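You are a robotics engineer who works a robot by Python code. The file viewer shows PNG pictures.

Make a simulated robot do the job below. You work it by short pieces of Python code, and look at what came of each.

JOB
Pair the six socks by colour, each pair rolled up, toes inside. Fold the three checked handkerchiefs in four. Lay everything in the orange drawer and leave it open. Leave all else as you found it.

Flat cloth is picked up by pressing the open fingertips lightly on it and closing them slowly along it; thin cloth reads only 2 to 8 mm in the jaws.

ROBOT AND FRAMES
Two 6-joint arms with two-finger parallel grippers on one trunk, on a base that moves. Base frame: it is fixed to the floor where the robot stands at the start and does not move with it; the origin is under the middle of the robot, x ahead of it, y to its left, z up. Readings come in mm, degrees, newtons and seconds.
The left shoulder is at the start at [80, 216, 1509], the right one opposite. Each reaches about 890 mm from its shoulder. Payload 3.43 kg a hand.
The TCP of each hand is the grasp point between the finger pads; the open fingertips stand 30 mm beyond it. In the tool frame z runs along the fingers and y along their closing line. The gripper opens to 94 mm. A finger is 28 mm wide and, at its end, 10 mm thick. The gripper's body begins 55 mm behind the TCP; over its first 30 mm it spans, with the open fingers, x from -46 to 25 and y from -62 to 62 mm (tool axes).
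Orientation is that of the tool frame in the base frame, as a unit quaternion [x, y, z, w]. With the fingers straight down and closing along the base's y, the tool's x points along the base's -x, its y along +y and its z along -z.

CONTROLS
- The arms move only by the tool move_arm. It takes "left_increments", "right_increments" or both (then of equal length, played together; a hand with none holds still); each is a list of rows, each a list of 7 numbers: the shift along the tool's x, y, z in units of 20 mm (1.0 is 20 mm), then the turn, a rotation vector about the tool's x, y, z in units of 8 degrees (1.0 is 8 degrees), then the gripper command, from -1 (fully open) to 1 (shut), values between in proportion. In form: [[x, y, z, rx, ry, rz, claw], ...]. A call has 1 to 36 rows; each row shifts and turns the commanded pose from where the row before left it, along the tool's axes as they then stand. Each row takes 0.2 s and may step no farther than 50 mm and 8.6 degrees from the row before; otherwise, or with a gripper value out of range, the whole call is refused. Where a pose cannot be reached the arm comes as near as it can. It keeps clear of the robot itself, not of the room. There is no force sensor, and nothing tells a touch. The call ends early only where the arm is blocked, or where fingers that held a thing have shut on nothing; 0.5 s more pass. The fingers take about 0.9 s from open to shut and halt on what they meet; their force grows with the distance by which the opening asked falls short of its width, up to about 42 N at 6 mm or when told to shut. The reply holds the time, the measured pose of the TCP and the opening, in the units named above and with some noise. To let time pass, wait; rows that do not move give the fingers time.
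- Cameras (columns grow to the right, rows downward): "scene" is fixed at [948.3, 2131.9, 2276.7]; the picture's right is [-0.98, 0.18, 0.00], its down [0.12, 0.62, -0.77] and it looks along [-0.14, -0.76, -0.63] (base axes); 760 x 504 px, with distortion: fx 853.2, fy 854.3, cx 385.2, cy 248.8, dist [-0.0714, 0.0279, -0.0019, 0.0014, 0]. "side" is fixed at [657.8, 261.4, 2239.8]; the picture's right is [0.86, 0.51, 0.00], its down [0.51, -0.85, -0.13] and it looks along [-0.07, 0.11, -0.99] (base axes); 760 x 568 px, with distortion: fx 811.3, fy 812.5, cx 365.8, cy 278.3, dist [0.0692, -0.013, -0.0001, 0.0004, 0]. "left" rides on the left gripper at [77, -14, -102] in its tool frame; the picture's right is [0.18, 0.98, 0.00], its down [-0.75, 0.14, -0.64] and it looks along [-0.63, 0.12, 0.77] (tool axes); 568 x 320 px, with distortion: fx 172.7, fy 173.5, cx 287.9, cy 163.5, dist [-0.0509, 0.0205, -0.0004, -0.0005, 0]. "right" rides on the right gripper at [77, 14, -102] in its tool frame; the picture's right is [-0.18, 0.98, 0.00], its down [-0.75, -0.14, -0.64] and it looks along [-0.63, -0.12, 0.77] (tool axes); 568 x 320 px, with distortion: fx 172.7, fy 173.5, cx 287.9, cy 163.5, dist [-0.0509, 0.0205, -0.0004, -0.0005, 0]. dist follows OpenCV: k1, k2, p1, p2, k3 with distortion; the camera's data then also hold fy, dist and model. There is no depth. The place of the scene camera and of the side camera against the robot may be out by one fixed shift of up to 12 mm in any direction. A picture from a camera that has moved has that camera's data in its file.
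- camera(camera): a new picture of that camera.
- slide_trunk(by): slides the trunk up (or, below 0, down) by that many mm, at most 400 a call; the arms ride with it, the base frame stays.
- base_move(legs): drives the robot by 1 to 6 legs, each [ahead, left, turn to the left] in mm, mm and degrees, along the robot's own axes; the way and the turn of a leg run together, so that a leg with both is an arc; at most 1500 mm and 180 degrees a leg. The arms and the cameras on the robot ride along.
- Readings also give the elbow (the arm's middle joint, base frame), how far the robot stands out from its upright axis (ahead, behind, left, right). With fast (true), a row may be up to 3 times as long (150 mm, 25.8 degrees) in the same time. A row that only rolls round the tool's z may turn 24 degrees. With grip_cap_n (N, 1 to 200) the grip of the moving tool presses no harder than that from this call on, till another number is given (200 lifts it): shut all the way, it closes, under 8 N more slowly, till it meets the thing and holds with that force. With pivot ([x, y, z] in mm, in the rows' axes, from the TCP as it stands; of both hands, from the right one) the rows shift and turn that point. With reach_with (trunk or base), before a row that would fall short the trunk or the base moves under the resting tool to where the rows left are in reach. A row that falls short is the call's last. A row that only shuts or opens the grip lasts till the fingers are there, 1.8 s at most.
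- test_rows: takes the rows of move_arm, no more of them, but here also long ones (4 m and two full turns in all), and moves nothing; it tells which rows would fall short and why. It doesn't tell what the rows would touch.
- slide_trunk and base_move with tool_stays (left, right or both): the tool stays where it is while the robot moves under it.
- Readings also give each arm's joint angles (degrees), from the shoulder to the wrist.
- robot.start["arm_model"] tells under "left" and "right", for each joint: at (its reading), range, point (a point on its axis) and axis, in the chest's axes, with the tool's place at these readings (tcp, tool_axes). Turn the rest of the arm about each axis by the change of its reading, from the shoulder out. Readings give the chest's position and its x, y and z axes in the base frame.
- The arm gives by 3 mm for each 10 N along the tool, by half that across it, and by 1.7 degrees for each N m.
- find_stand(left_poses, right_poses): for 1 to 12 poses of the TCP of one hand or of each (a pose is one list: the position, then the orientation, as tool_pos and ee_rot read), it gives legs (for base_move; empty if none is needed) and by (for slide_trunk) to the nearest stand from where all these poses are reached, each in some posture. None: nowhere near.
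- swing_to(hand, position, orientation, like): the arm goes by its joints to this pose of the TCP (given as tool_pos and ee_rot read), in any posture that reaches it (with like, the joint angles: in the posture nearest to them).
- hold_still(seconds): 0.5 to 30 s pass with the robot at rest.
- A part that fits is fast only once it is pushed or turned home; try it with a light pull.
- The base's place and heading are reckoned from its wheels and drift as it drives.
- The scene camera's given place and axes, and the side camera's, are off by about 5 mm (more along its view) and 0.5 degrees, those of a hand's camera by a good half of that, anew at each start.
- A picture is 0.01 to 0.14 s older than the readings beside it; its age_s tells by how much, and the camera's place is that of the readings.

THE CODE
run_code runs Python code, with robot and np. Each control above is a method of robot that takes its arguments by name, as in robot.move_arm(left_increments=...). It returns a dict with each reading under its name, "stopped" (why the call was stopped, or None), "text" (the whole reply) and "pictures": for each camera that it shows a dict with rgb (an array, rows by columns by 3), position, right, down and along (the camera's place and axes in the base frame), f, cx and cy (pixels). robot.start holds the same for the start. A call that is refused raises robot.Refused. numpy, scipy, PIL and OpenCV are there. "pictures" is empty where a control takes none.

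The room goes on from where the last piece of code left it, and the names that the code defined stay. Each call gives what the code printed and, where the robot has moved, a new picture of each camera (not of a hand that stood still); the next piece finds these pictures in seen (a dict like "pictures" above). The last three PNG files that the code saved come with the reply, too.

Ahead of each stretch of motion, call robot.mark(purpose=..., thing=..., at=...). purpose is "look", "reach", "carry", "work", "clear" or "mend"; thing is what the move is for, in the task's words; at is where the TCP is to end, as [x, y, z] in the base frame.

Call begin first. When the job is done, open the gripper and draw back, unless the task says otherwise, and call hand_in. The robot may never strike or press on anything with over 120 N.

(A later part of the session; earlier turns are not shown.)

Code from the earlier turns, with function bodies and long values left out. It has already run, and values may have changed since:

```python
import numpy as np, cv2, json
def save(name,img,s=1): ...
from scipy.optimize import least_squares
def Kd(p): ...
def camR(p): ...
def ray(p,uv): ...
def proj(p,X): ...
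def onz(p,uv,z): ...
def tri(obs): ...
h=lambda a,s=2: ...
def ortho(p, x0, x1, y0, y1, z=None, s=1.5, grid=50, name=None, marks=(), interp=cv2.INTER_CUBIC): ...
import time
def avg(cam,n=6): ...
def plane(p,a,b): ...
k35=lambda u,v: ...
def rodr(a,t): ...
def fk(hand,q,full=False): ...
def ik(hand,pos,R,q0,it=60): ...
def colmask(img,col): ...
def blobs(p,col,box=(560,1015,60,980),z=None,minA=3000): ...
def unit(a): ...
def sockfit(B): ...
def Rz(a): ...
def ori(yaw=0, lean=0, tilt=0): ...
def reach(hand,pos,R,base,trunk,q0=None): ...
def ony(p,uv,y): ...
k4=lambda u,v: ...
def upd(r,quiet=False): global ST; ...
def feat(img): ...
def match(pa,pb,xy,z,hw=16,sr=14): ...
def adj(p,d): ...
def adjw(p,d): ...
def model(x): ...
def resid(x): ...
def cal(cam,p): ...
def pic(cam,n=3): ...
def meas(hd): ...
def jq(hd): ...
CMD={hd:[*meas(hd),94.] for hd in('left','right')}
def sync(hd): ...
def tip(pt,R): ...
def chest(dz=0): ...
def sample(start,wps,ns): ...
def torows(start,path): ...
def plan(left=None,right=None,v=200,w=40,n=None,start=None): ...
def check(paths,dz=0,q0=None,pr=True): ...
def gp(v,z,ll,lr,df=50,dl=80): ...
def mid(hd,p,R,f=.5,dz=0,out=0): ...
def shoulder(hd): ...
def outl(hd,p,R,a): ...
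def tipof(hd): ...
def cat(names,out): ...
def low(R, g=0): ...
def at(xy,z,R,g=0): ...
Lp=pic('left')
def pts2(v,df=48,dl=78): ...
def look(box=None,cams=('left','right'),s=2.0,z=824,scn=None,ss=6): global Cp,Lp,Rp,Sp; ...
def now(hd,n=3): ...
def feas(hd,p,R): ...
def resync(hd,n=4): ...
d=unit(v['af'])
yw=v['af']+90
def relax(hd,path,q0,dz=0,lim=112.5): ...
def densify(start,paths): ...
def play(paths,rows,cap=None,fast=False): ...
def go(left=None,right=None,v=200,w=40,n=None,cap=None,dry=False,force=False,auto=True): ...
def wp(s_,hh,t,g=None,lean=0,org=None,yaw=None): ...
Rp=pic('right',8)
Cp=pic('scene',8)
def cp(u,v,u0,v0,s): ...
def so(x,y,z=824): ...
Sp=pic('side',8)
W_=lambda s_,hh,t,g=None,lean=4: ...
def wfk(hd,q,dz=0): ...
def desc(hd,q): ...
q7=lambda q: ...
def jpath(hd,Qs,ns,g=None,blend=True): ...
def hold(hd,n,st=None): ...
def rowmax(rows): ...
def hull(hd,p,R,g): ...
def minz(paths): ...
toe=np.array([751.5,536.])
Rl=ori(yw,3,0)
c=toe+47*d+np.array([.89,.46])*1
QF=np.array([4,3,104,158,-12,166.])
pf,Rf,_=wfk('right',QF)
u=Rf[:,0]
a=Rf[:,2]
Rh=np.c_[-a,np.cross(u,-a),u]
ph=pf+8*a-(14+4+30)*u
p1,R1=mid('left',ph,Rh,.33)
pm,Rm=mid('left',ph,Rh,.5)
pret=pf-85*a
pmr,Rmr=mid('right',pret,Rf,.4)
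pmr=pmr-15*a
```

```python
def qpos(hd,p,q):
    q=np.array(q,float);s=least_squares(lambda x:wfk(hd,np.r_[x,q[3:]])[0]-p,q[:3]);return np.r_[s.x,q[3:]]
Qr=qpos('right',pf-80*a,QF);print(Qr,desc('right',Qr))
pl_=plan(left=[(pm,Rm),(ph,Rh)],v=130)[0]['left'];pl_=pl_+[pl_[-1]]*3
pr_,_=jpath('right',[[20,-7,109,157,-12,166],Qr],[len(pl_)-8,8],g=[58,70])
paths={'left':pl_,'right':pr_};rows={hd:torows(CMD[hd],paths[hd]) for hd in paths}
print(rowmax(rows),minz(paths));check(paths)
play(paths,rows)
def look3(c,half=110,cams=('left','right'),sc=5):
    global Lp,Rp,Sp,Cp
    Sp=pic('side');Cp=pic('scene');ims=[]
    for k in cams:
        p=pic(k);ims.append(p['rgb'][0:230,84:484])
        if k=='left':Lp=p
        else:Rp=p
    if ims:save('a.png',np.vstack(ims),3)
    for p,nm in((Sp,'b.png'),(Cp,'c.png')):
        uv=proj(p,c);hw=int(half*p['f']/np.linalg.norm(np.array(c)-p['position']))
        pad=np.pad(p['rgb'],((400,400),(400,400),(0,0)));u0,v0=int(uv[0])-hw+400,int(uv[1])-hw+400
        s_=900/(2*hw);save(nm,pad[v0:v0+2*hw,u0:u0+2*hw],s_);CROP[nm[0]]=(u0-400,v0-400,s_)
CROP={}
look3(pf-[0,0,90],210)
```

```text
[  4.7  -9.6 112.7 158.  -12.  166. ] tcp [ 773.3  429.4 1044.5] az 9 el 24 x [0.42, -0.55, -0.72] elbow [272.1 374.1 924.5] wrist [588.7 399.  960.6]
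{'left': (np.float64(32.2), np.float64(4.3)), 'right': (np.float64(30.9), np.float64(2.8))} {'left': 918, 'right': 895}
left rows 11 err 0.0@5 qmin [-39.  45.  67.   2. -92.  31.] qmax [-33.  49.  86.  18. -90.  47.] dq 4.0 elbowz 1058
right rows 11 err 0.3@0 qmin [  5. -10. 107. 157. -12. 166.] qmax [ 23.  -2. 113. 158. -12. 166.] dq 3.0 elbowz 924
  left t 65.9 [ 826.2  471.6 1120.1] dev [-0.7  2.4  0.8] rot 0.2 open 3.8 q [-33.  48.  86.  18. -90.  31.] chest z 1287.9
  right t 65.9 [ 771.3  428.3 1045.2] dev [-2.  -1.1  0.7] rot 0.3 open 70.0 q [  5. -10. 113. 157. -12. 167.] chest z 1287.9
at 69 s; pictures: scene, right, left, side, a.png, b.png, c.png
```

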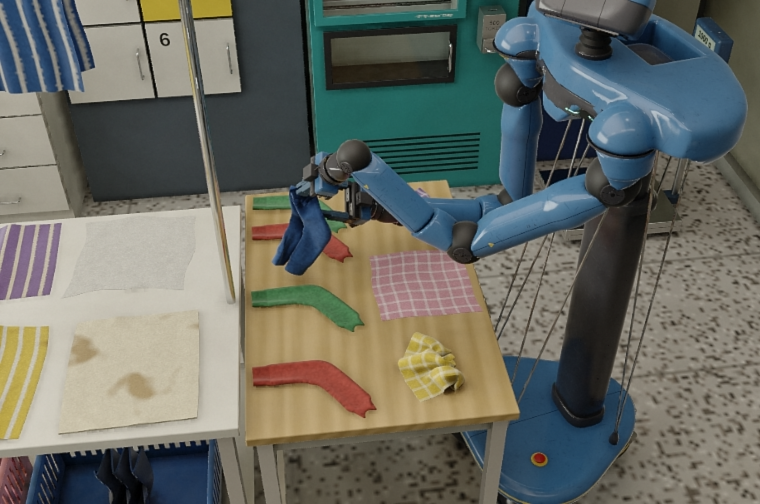

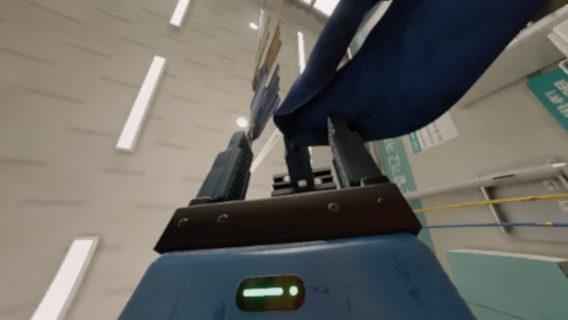

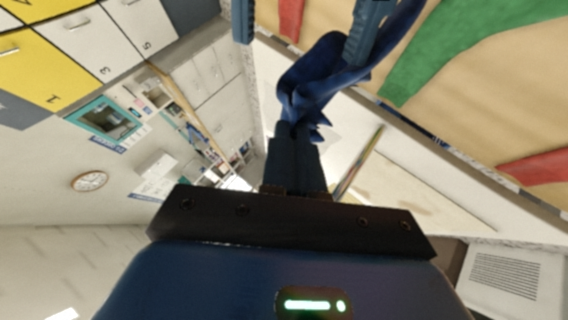

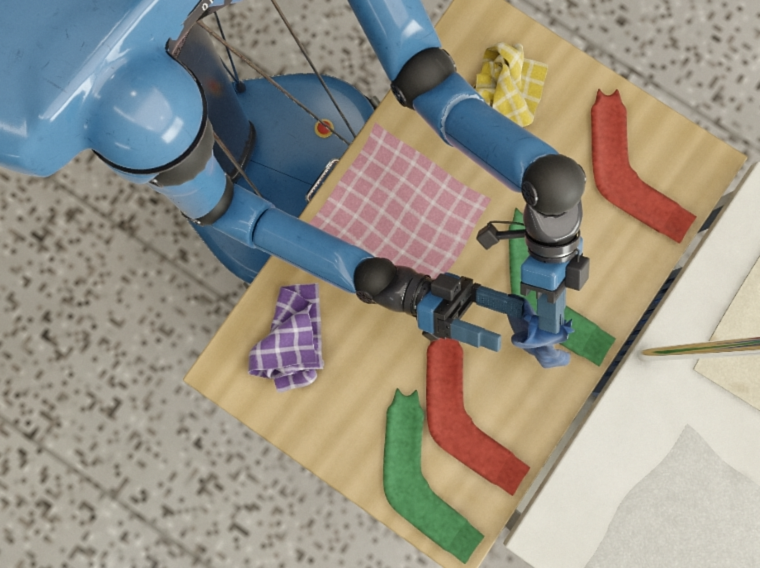

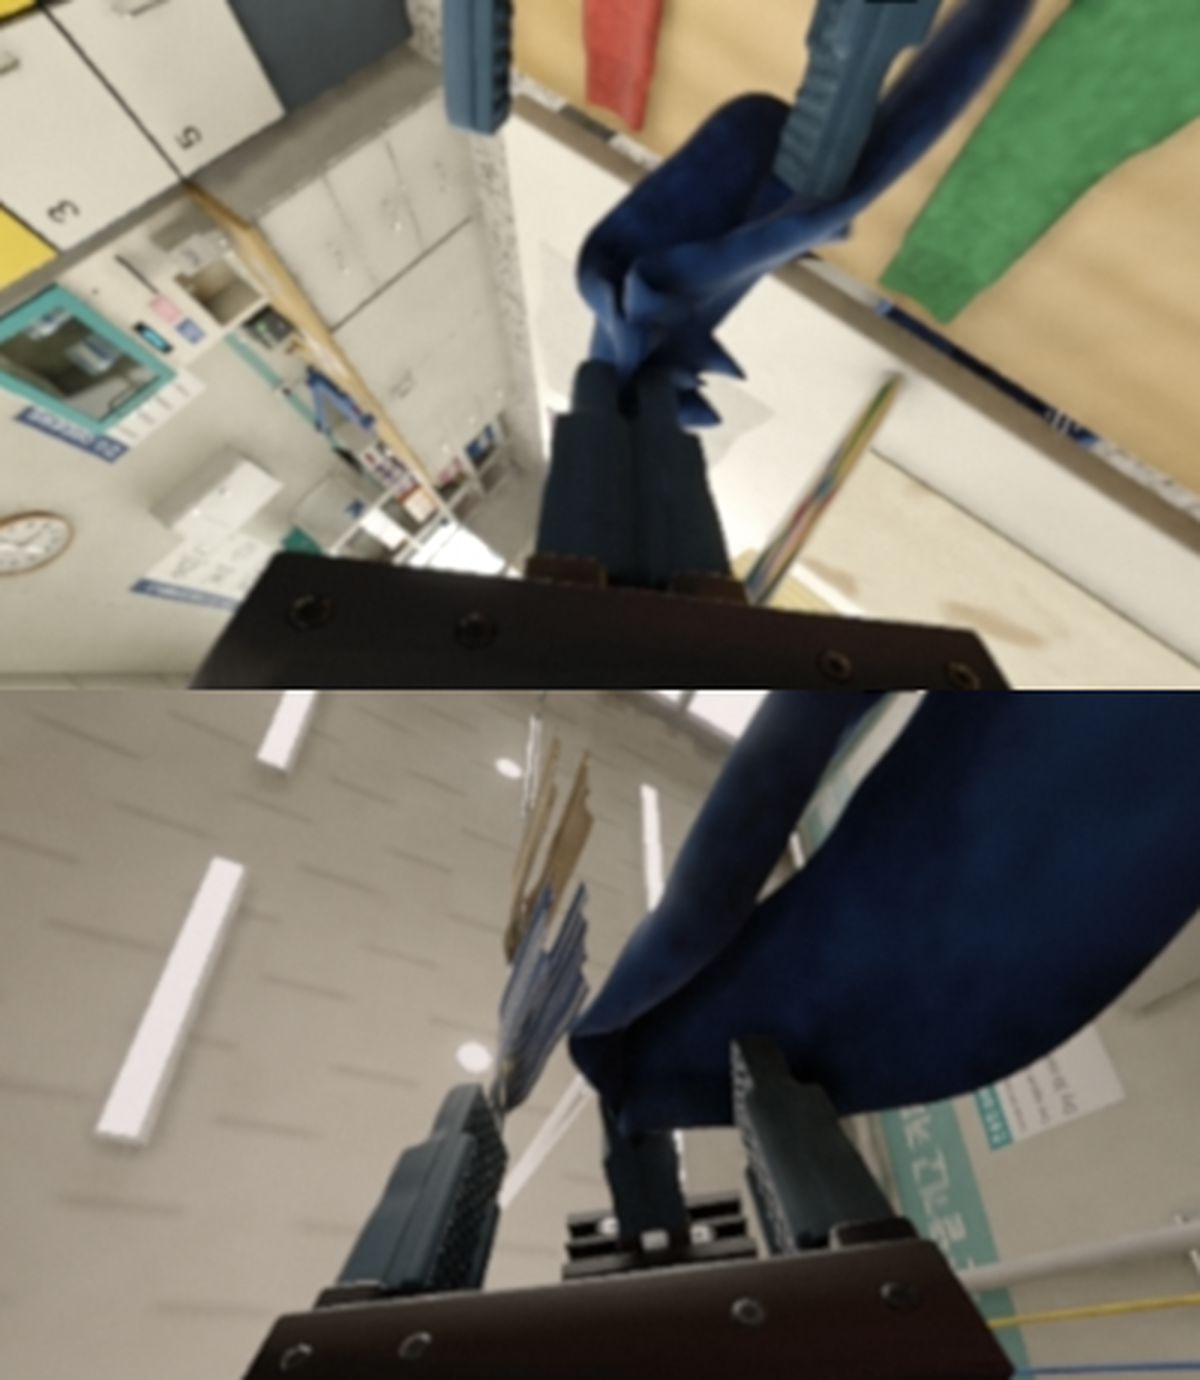

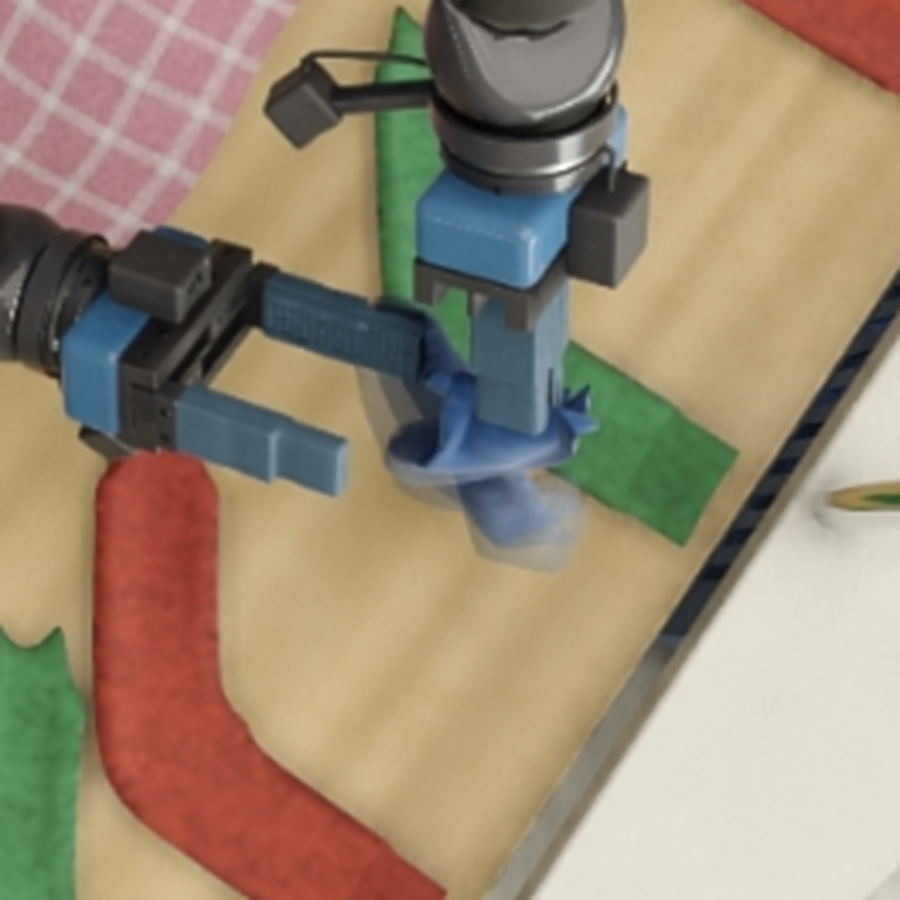

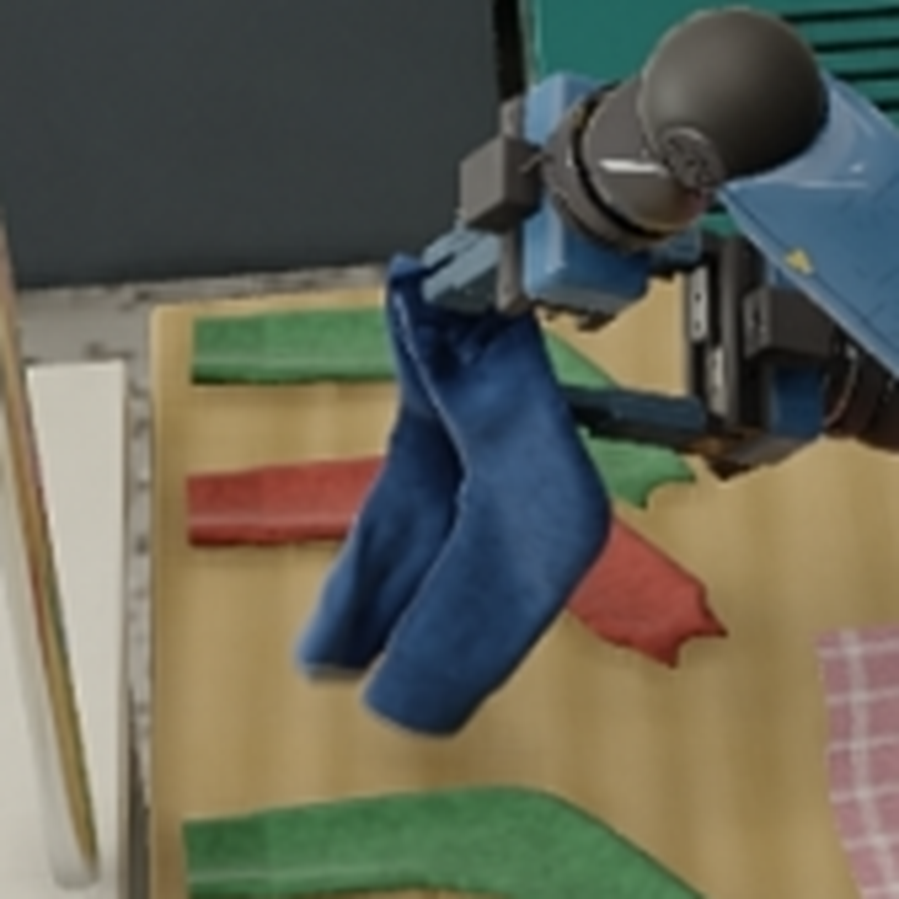

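```python
look3(pf-[0,0,90],170)
save('a.png',np.vstack([Lp['rgb'][0:200,184:484],Rp['rgb'][0:200,220:520]]),3.5)
```

```text
at 69 s; pictures: b.png, c.png, a.png
```

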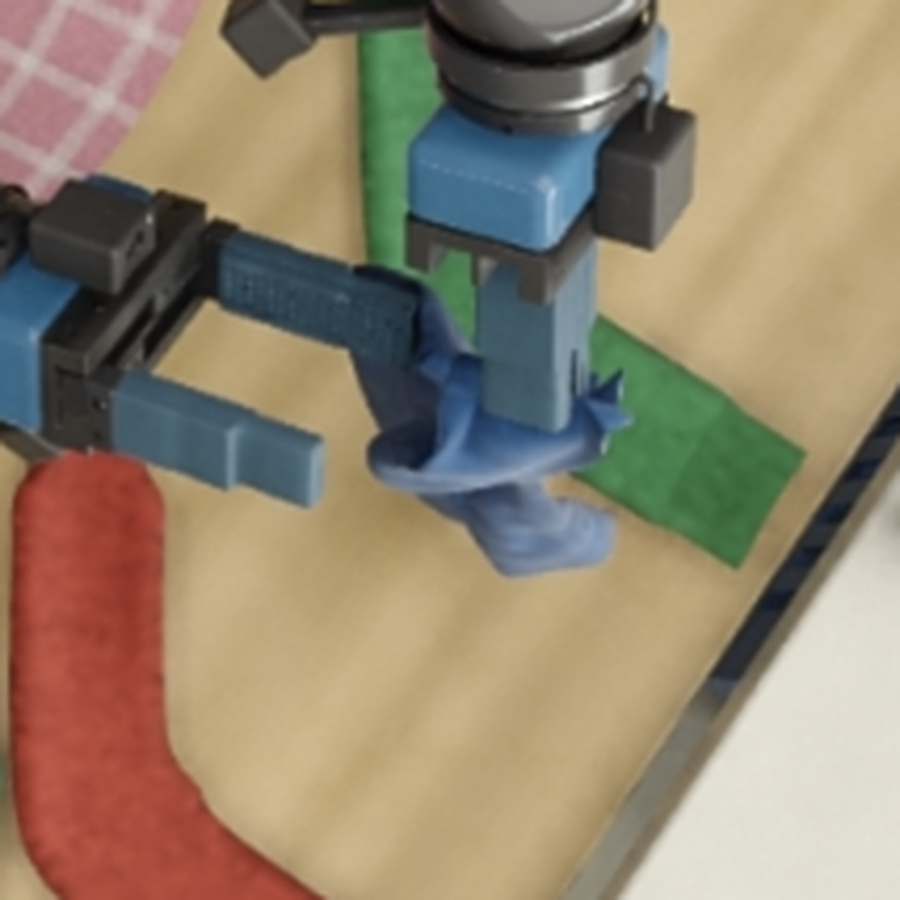

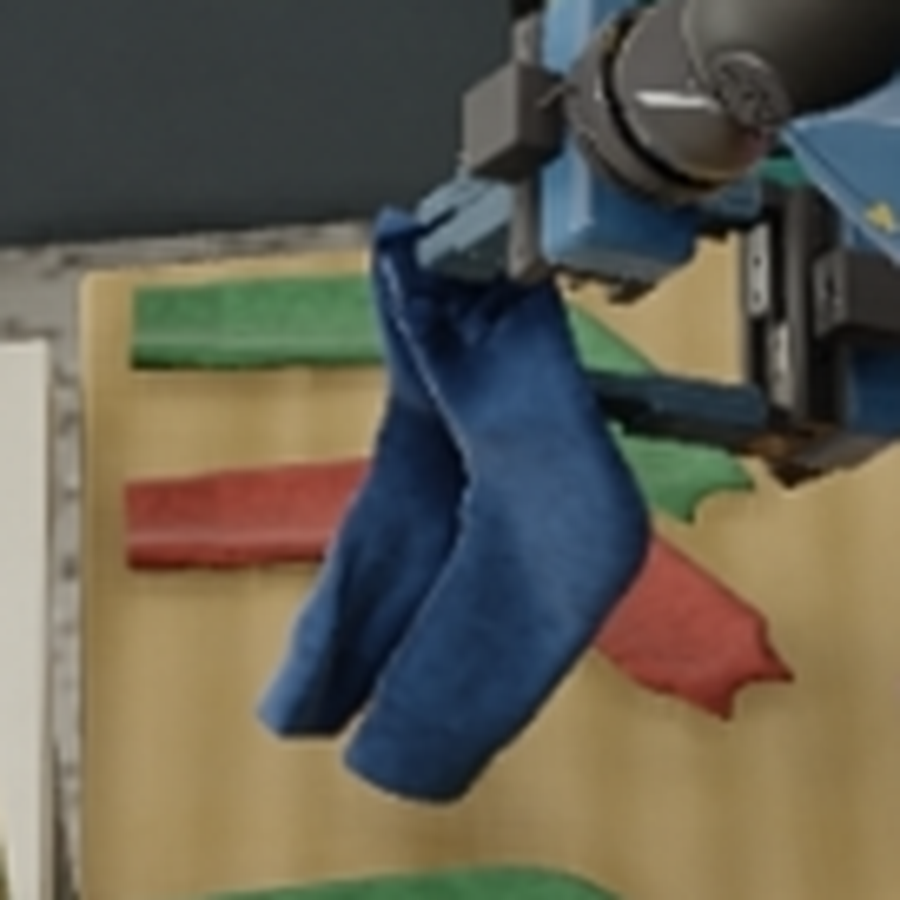

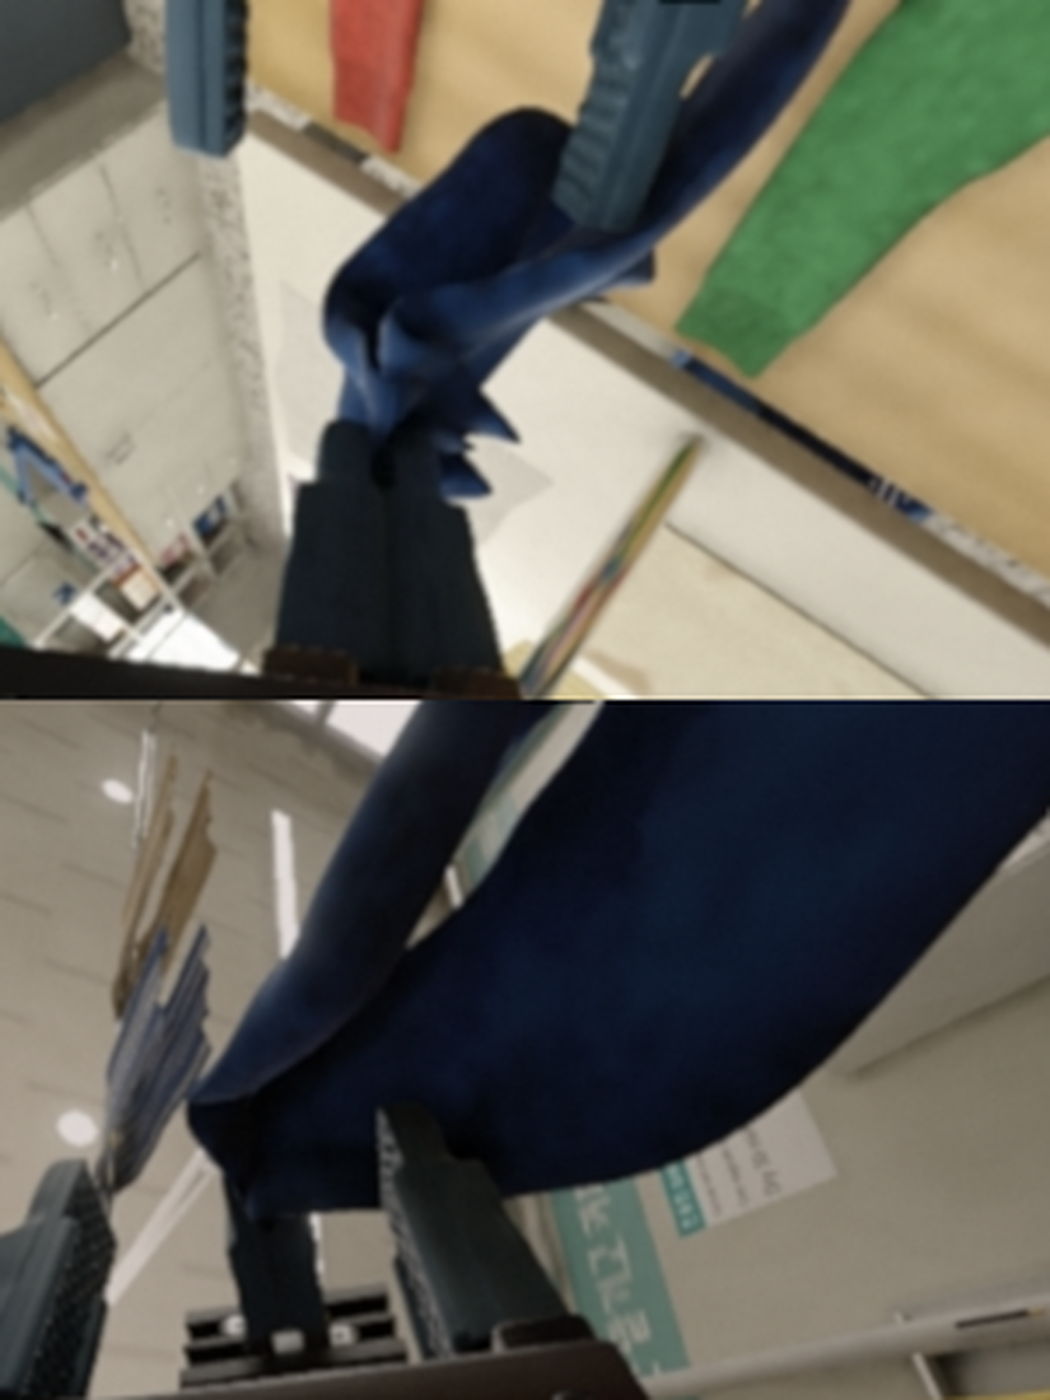

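```python
resync('left');resync('right')
ld=unit(-26);end=np.array([915.,382.]);st=end-222*ld
Rt=ori(64,-16,-38);pt=tip([*st,820+262],Rt)
print(feas('left',pt,Rt))
for s_,hh,R in[(120,130,ori(64,-16,-38)),(195,48,ori(74,-8,-45))]:print(feas('left',tip([*(st+s_*ld),820+hh],R),R))
R=ori(84,-4,-55);print(feas('left',tip([858,386,842],R),R))
Rn=ori(20,14,0);pn=tip([800,190,930],Rn);qn=np.array(feas('right',pn,Rn)[0],float);print(qn)
pr_,Q=jpath('right',[[22,-4,114,140,-13,150],[28,8,104,60,-22,70],[30,18,98,10,-62,10],qn],[6,10,8,6],g=[60,50,42,42])
pl_=plan(left=[(*mid('left',pt,Rt,.5,dz=8),),(pt,Rt)],n=[8,8])[0]['left'];pl_,need=relax('left',pl_,jq('left'));print(need)
pl_=hold('left',6)+pl_;pl_=pl_+[pl_[-1]]*(len(pr_)-len(pl_))
paths={'left':pl_,'right':pr_};rows={hd:torows(CMD[hd],paths[hd]) for hd in paths}
print(rowmax(rows),minz(paths));ok,_=check(paths);print(np.array([p[0] for p in pr_])[::4])
```

```text
([-37, 35, 112, 16, -108, 96], np.float64(0.0), 1013)
([-36, 39, 75, 16, -77, 87], np.float64(0.0), 1030)
([-42, 48, 41, -6, -44, 106], np.float64(0.0), 1075)
([-50, 42, 43, -39, -40, 143], np.float64(0.0), 1043)
[  34.   31.   96.   11. -115.  -39.]
[0. 0. 0. 0. 0. 0. 0. 0. 0. 0. 0. 0. 0. 0. 0. 0.]
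{'left': (np.float64(10.7), np.float64(3.7)), 'right': (np.float64(33.8), np.float64(18.6))} {'left': 1073, 'right': 903}
left rows 30 err 0.1@10 qmin [ -37.   35.   86.   15. -108.   31.] qmax [-33.  48. 112.  17. -90.  96.] dq 4.0 elbowz 1013
right rows 30 err 0.3@29 qmin [   6.   -9.   96.   10. -115.  -39.] qmax [ 34.  31. 114. 157. -13. 166.] dq 12.0 elbowz 924
[[ 774.4  420.1 1047.5]
 [ 786.4  310.  1090.4]
 [ 805.5  280.5 1106.2]
 [ 844.8  267.5 1079.4]
 [ 879.7  244.8 1046.4]
 [ 893.9  212.   979.4]
 [ 873.4  186.9  938.2]
 [ 803.2  184.2  956.3]]
at 69 s; pictures: none, as the robot has not moved
```

```python
Rn=outl('right',[860,200,0],ori(70,0,0),18);pn=tip([860,200,925],Rn);qn=np.array(feas('right',pn,Rn)[0],float);print(qn)
pr_,Q=jpath('right',[[22,-4,114,140,-13,160],[28,14,100,55,-35,120],qn],[6,10,9],g=[60,50,42])
pl_=plan(left=[(*mid('left',pt,Rt,.5,dz=8),),(pt,Rt)],n=[8,8])[0]['left']
pl_=hold('left',5)+pl_;pl_=pl_+[pl_[-1]]*(len(pr_)-len(pl_))
paths={'left':pl_,'right':pr_};rows={hd:torows(CMD[hd],paths[hd]) for hd in paths}
print(rowmax(rows),minz(paths));ok,_=check(paths)
robot.mark(purpose='carry',thing='blue socks',at=pt.round().tolist())
if ok:play(paths,rows,fast=True)
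robot.camera(camera='side');time.sleep(1.5)
look3(pt-[0,0,130],200,cams=('left',))
```

```text
[  27.   34.   89.    0. -105.  -87.]
{'left': (np.float64(10.7), np.float64(3.7)), 'right': (np.float64(33.7), np.float64(38.0))} {'left': 1073, 'right': 906}
left rows 25 err 0.1@9 qmin [ -37.   35.   86.   15. -108.   31.] qmax [-33.  48. 112.  17. -90.  96.] dq 4.0 elbowz 1013
right rows 25 err 0.3@6 qmin [   6.   -9.   89.    0. -105.  -87.] qmax [ 28.  34. 114. 157. -13. 166.] dq 33.0 elbowz 924
Traceback (most recent call last):
  File "code38", line 9, in <module>
    if ok:play(paths,rows,fast=True)
          ~~~~^^^^^^^^^^^^^^^^^^^^^^
  File "code21", line 36, in play
    r=robot.move_arm(**kw);upd(r,True)
Refused: row 18 steps farther than a row can; nothing moved
at 69 s; pictures: scene, side
```

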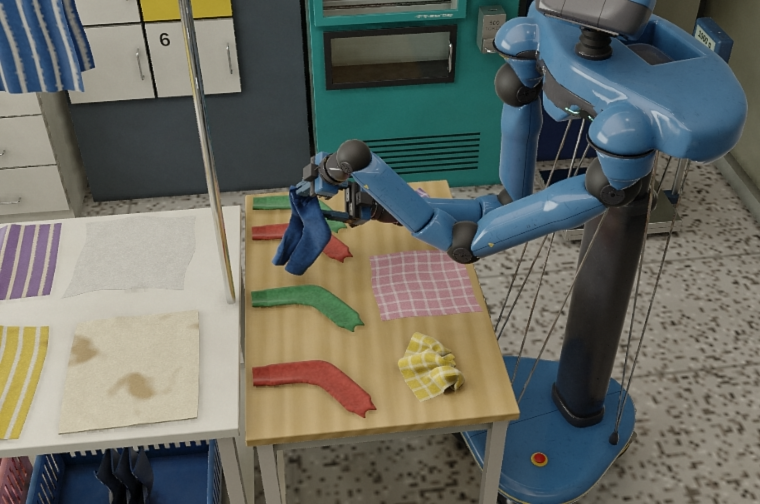

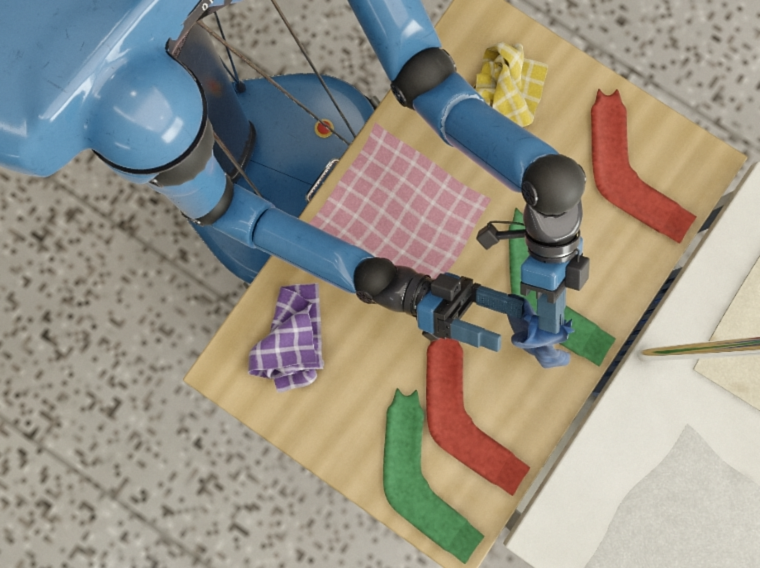

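```python
pr_,Q=jpath('right',[[22,-4,114,140,-13,150],[28,14,100,55,-35,40],qn],[6,13,13],g=[60,50,42])
pl_=pl_+[pl_[-1]]*(len(pr_)-len(pl_))
paths={'left':pl_,'right':pr_};rows={hd:torows(CMD[hd],paths[hd]) for hd in paths}
print(rowmax(rows),minz(paths));ok,_=check(paths)
robot.mark(purpose='carry',thing='blue socks',at=pt.round().tolist())
if ok:play(paths,rows,fast=True)
look3(pt-[0,0,130],200,cams=('left',))
```

```text
{'left': (np.float64(10.7), np.float64(3.7)), 'right': (np.float64(34.0), np.float64(18.2))} {'left': 1073, 'right': 906}
left rows 32 err 0.1@9 qmin [ -37.   35.   86.   15. -108.   31.] qmax [-33.  48. 112.  17. -90.  96.] dq 4.0 elbowz 1013
right rows 32 err 0.3@7 qmin [   6.   -9.   89.    0. -105.  -87.] qmax [ 28.  34. 114. 157. -13. 166.] dq 13.0 elbowz 924
  left t 76.0 [ 703.5  495.5 1104.6] dev [ 0.4  1.  -0.1] rot 0.4 open 3.8 q [ -36.   35.  112.   17. -108.   96.] chest z 1287.9
  right t 76.0 [851.  197.3 956. ] dev [-0.3 -0.8  0.7] rot 0.1 open 41.1 q [  27.   34.   89.    0. -105.  -87.] chest z 1287.9
at 76 s; pictures: scene, right, left, side, a.png, b.png, c.png
```

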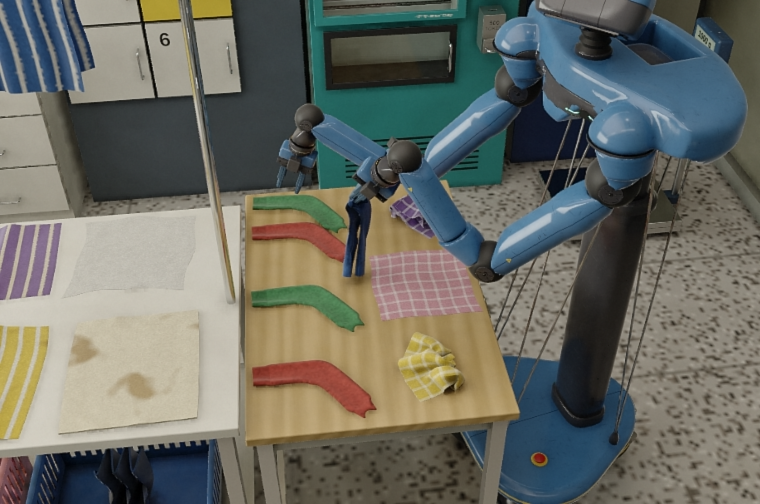

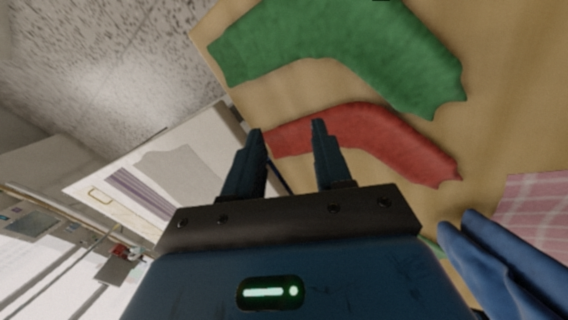

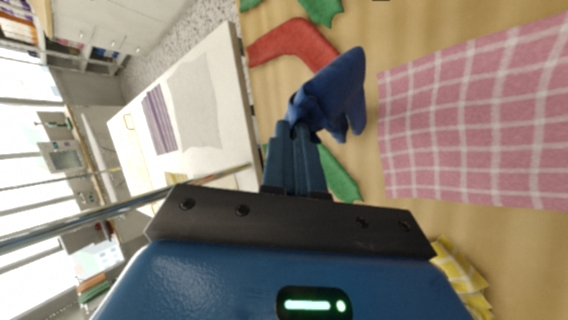

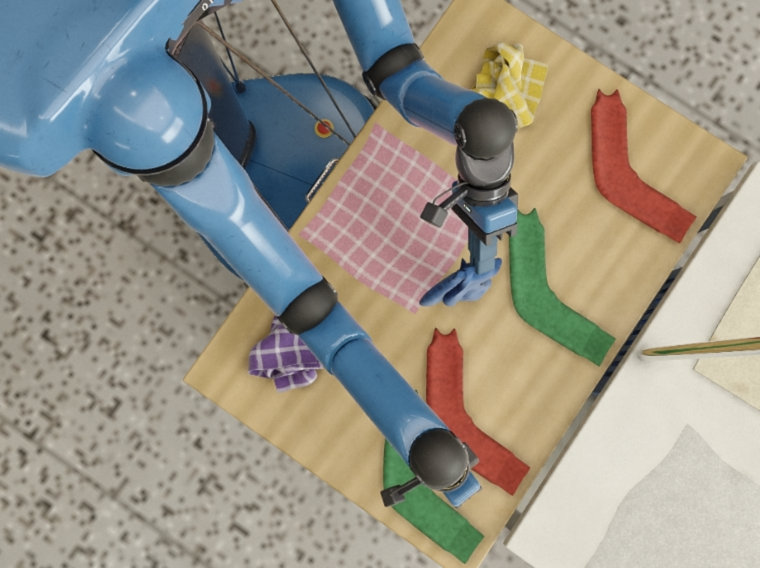

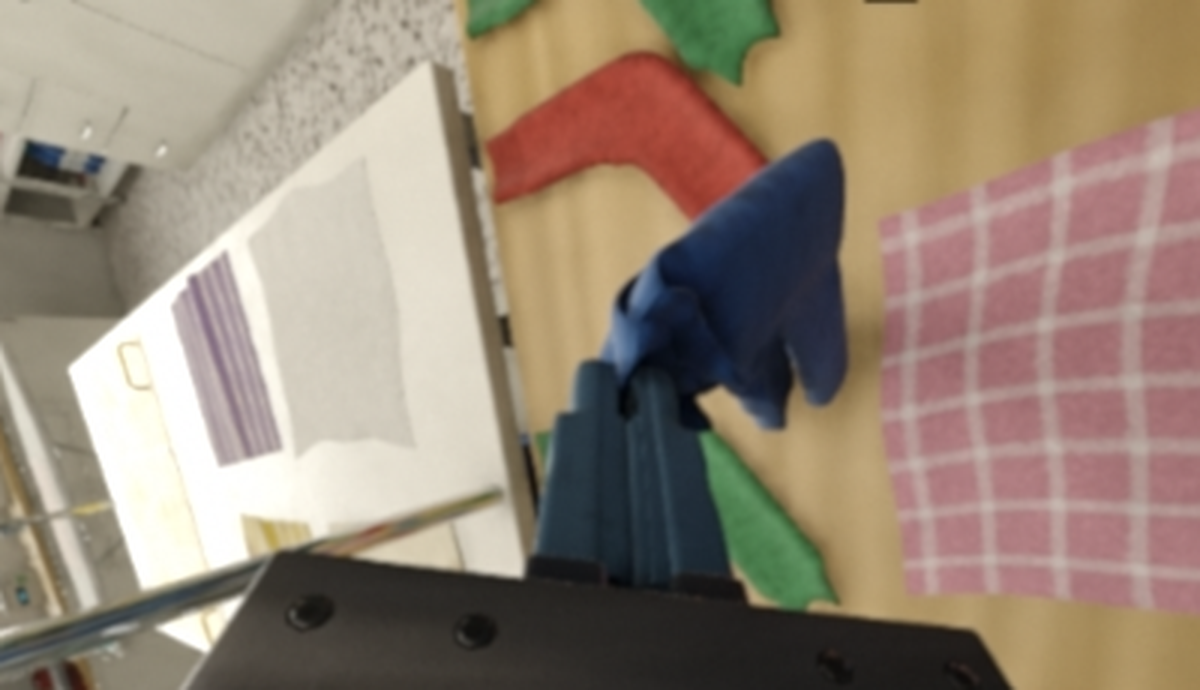

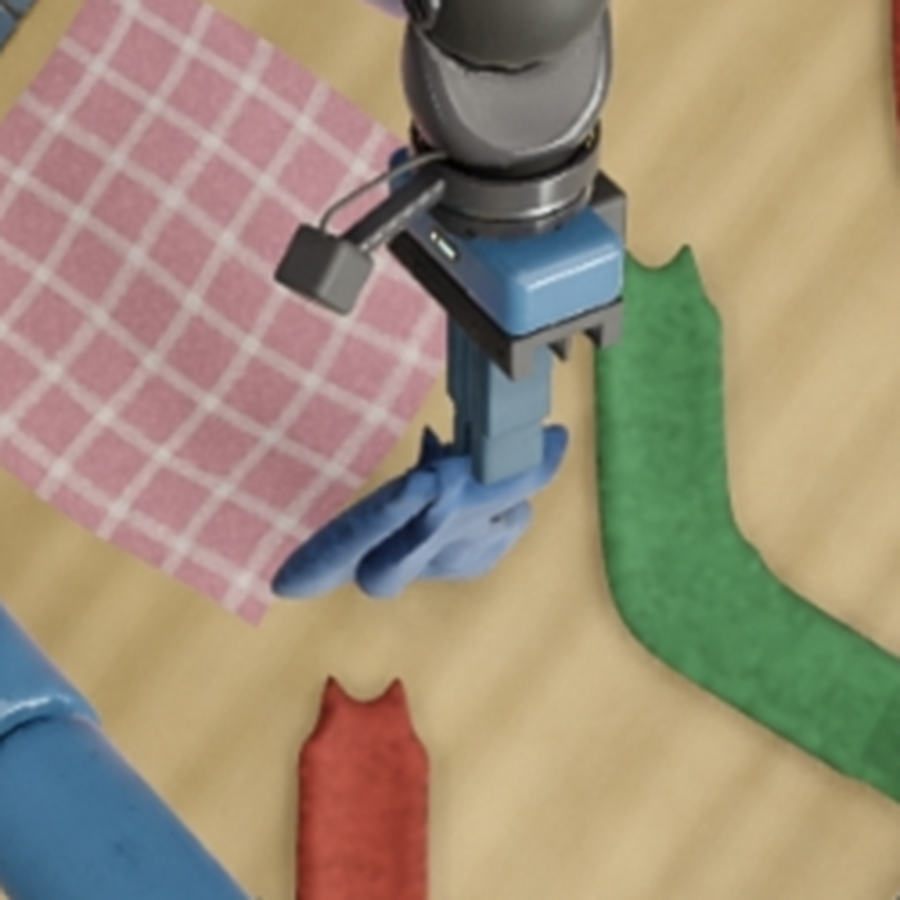

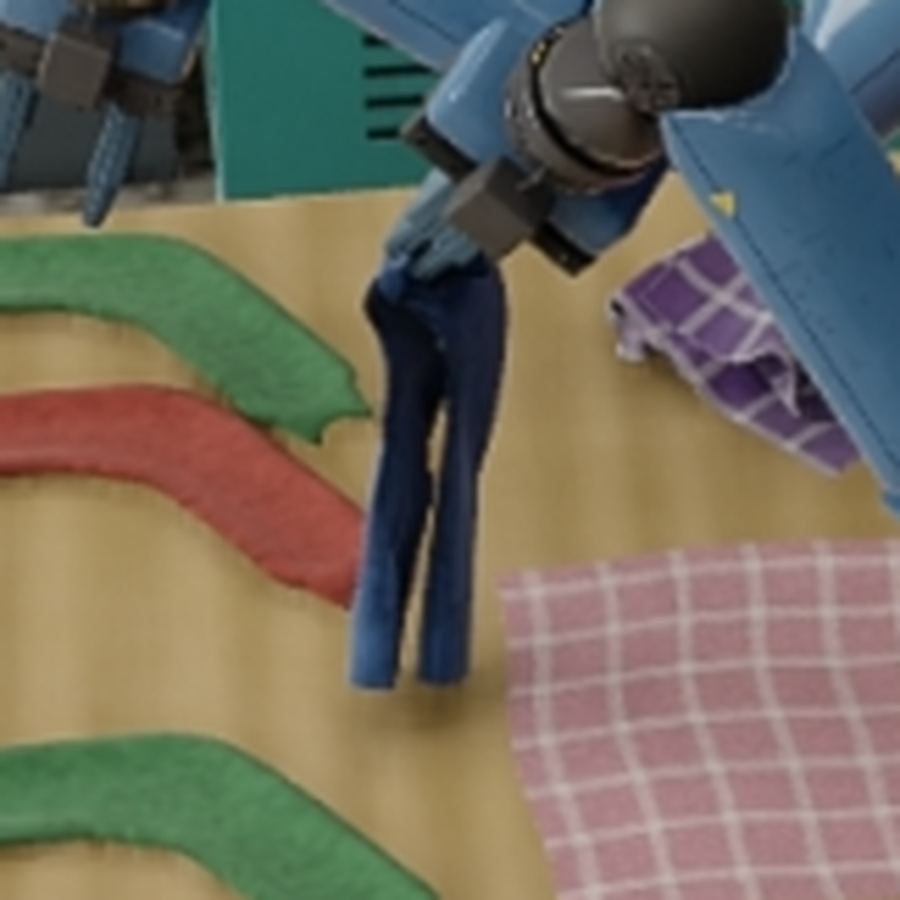

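```python
Rp=pic('right')
cc=lambda u,v:cp(u,v,*CROP['c']);cb=lambda u,v:cp(u,v,*CROP['b']);cl=lambda u,v:cp(u,v,84,0,3)
print('A cuff',tri([(Cp,cc(373,685)),(Lp,cl(770,425)),(Rp,(443,225))]))
print('B cuff',tri([(Cp,cc(443,683)),(Lp,cl(822,403)),(Rp,(469,212))]))
print('B heel',tri([(Sp,cb(275,592)),(Lp,cl(825,142))]))
print(tipof('left'))
save('a.png',Rp['rgb'][170:320,400:568],7)
Cp=pic('scene',6);save('b.png',np.clip(Cp['rgb'][185:290,330:390].astype(float)**.8*3.3,0,255),12)
save('c.png',np.clip(Lp['rgb'][30:160,270:390].astype(float)**.8*3.3,0,255),9)
```

```text
A cuff (array([746.2, 502. , 842. ]), [np.float64(7.5), np.float64(11.1), np.float64(9.8)])
B cuff (array([711.2, 491.1, 826.6]), [np.float64(8.4), np.float64(14.3), np.float64(12.3)])
B heel (array([668. , 400.1, 981.8]), [np.float64(0.2), np.float64(0.2)])
[ 715.7  480.1 1081.9]
at 76 s; pictures: a.png, b.png, c.png
```

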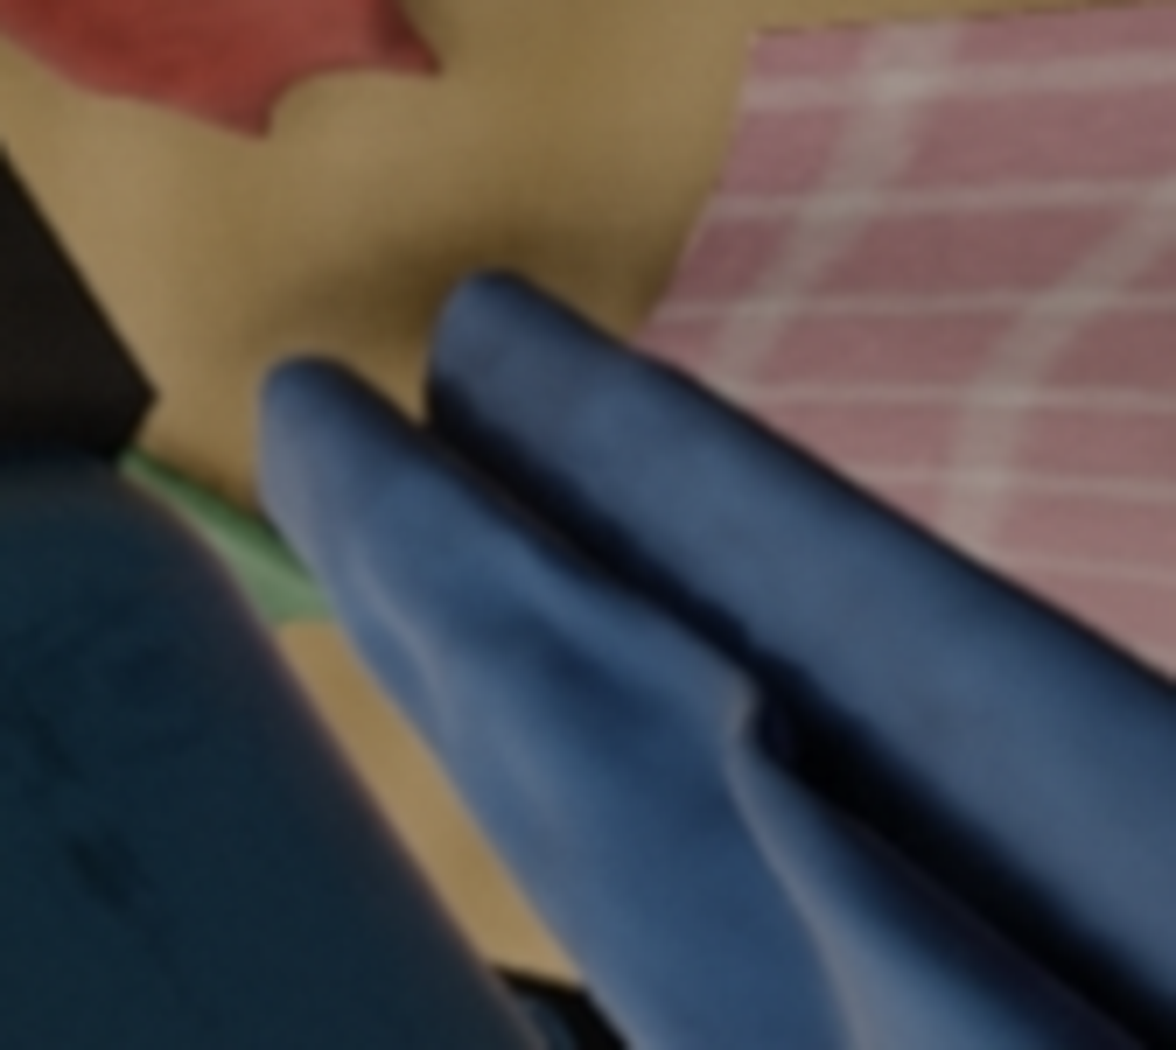

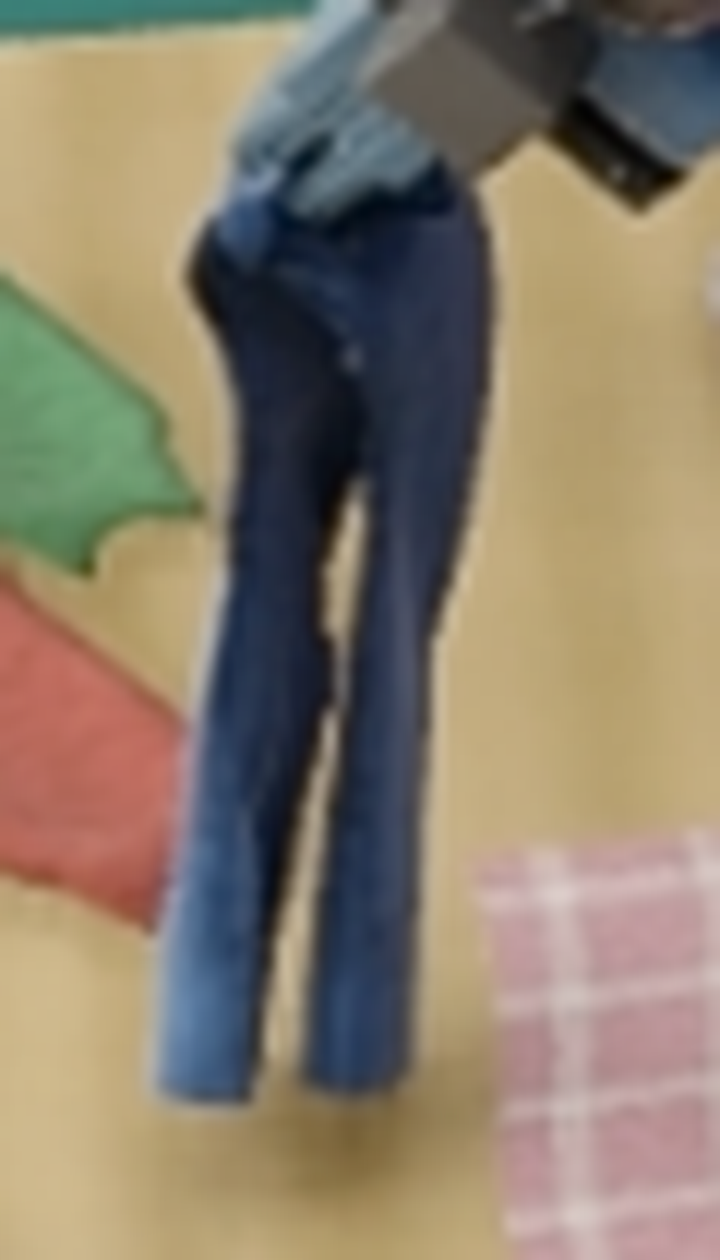

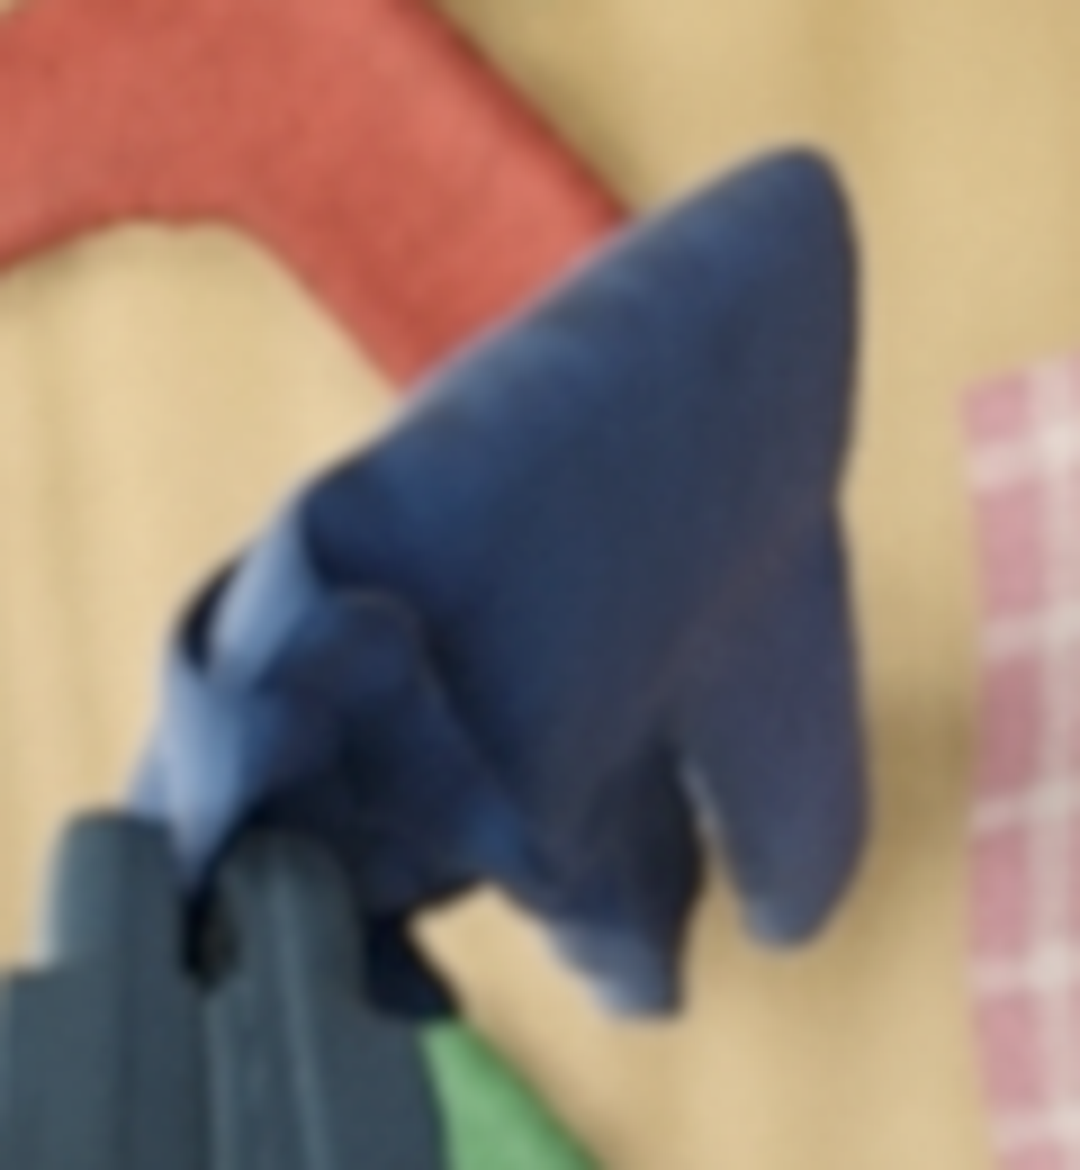

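```python
ld=unit(-32);st=np.array([712.,510.])
def lw(s_,hh,yaw,lean,tilt):R=ori(yaw,lean,tilt);return (tip([*(st+s_*ld),820+hh],R),R)
robot.mark(purpose='work',thing='blue socks',at=lw(212,52,76,-10,-45)[0].round().tolist())
go(left=[lw(2,244,64,-16,-38),lw(50,208,64,-16,-38),lw(130,128,65,-16,-40),lw(210,56,76,-10,-45)],v=90)
look((680,1020,280,600),s=3,scn=950)
```

```text
left rows 19 err 0.2@2 qmin [ -41.   31.   45.   -4. -108.   87.] qmax [-33.  47. 115.  18. -46. 106.] dq 8.0 elbowz 996
  left t 80.3 [871.6 408.4 897.5] dev [ 0.5 -0.4  0.6] rot 0.3 open 3.8 q [-41.  47.  45.  -4. -46. 106.] chest z 1287.9
at 80 s; pictures: scene, left, side, a.png, b.png, c.png
```

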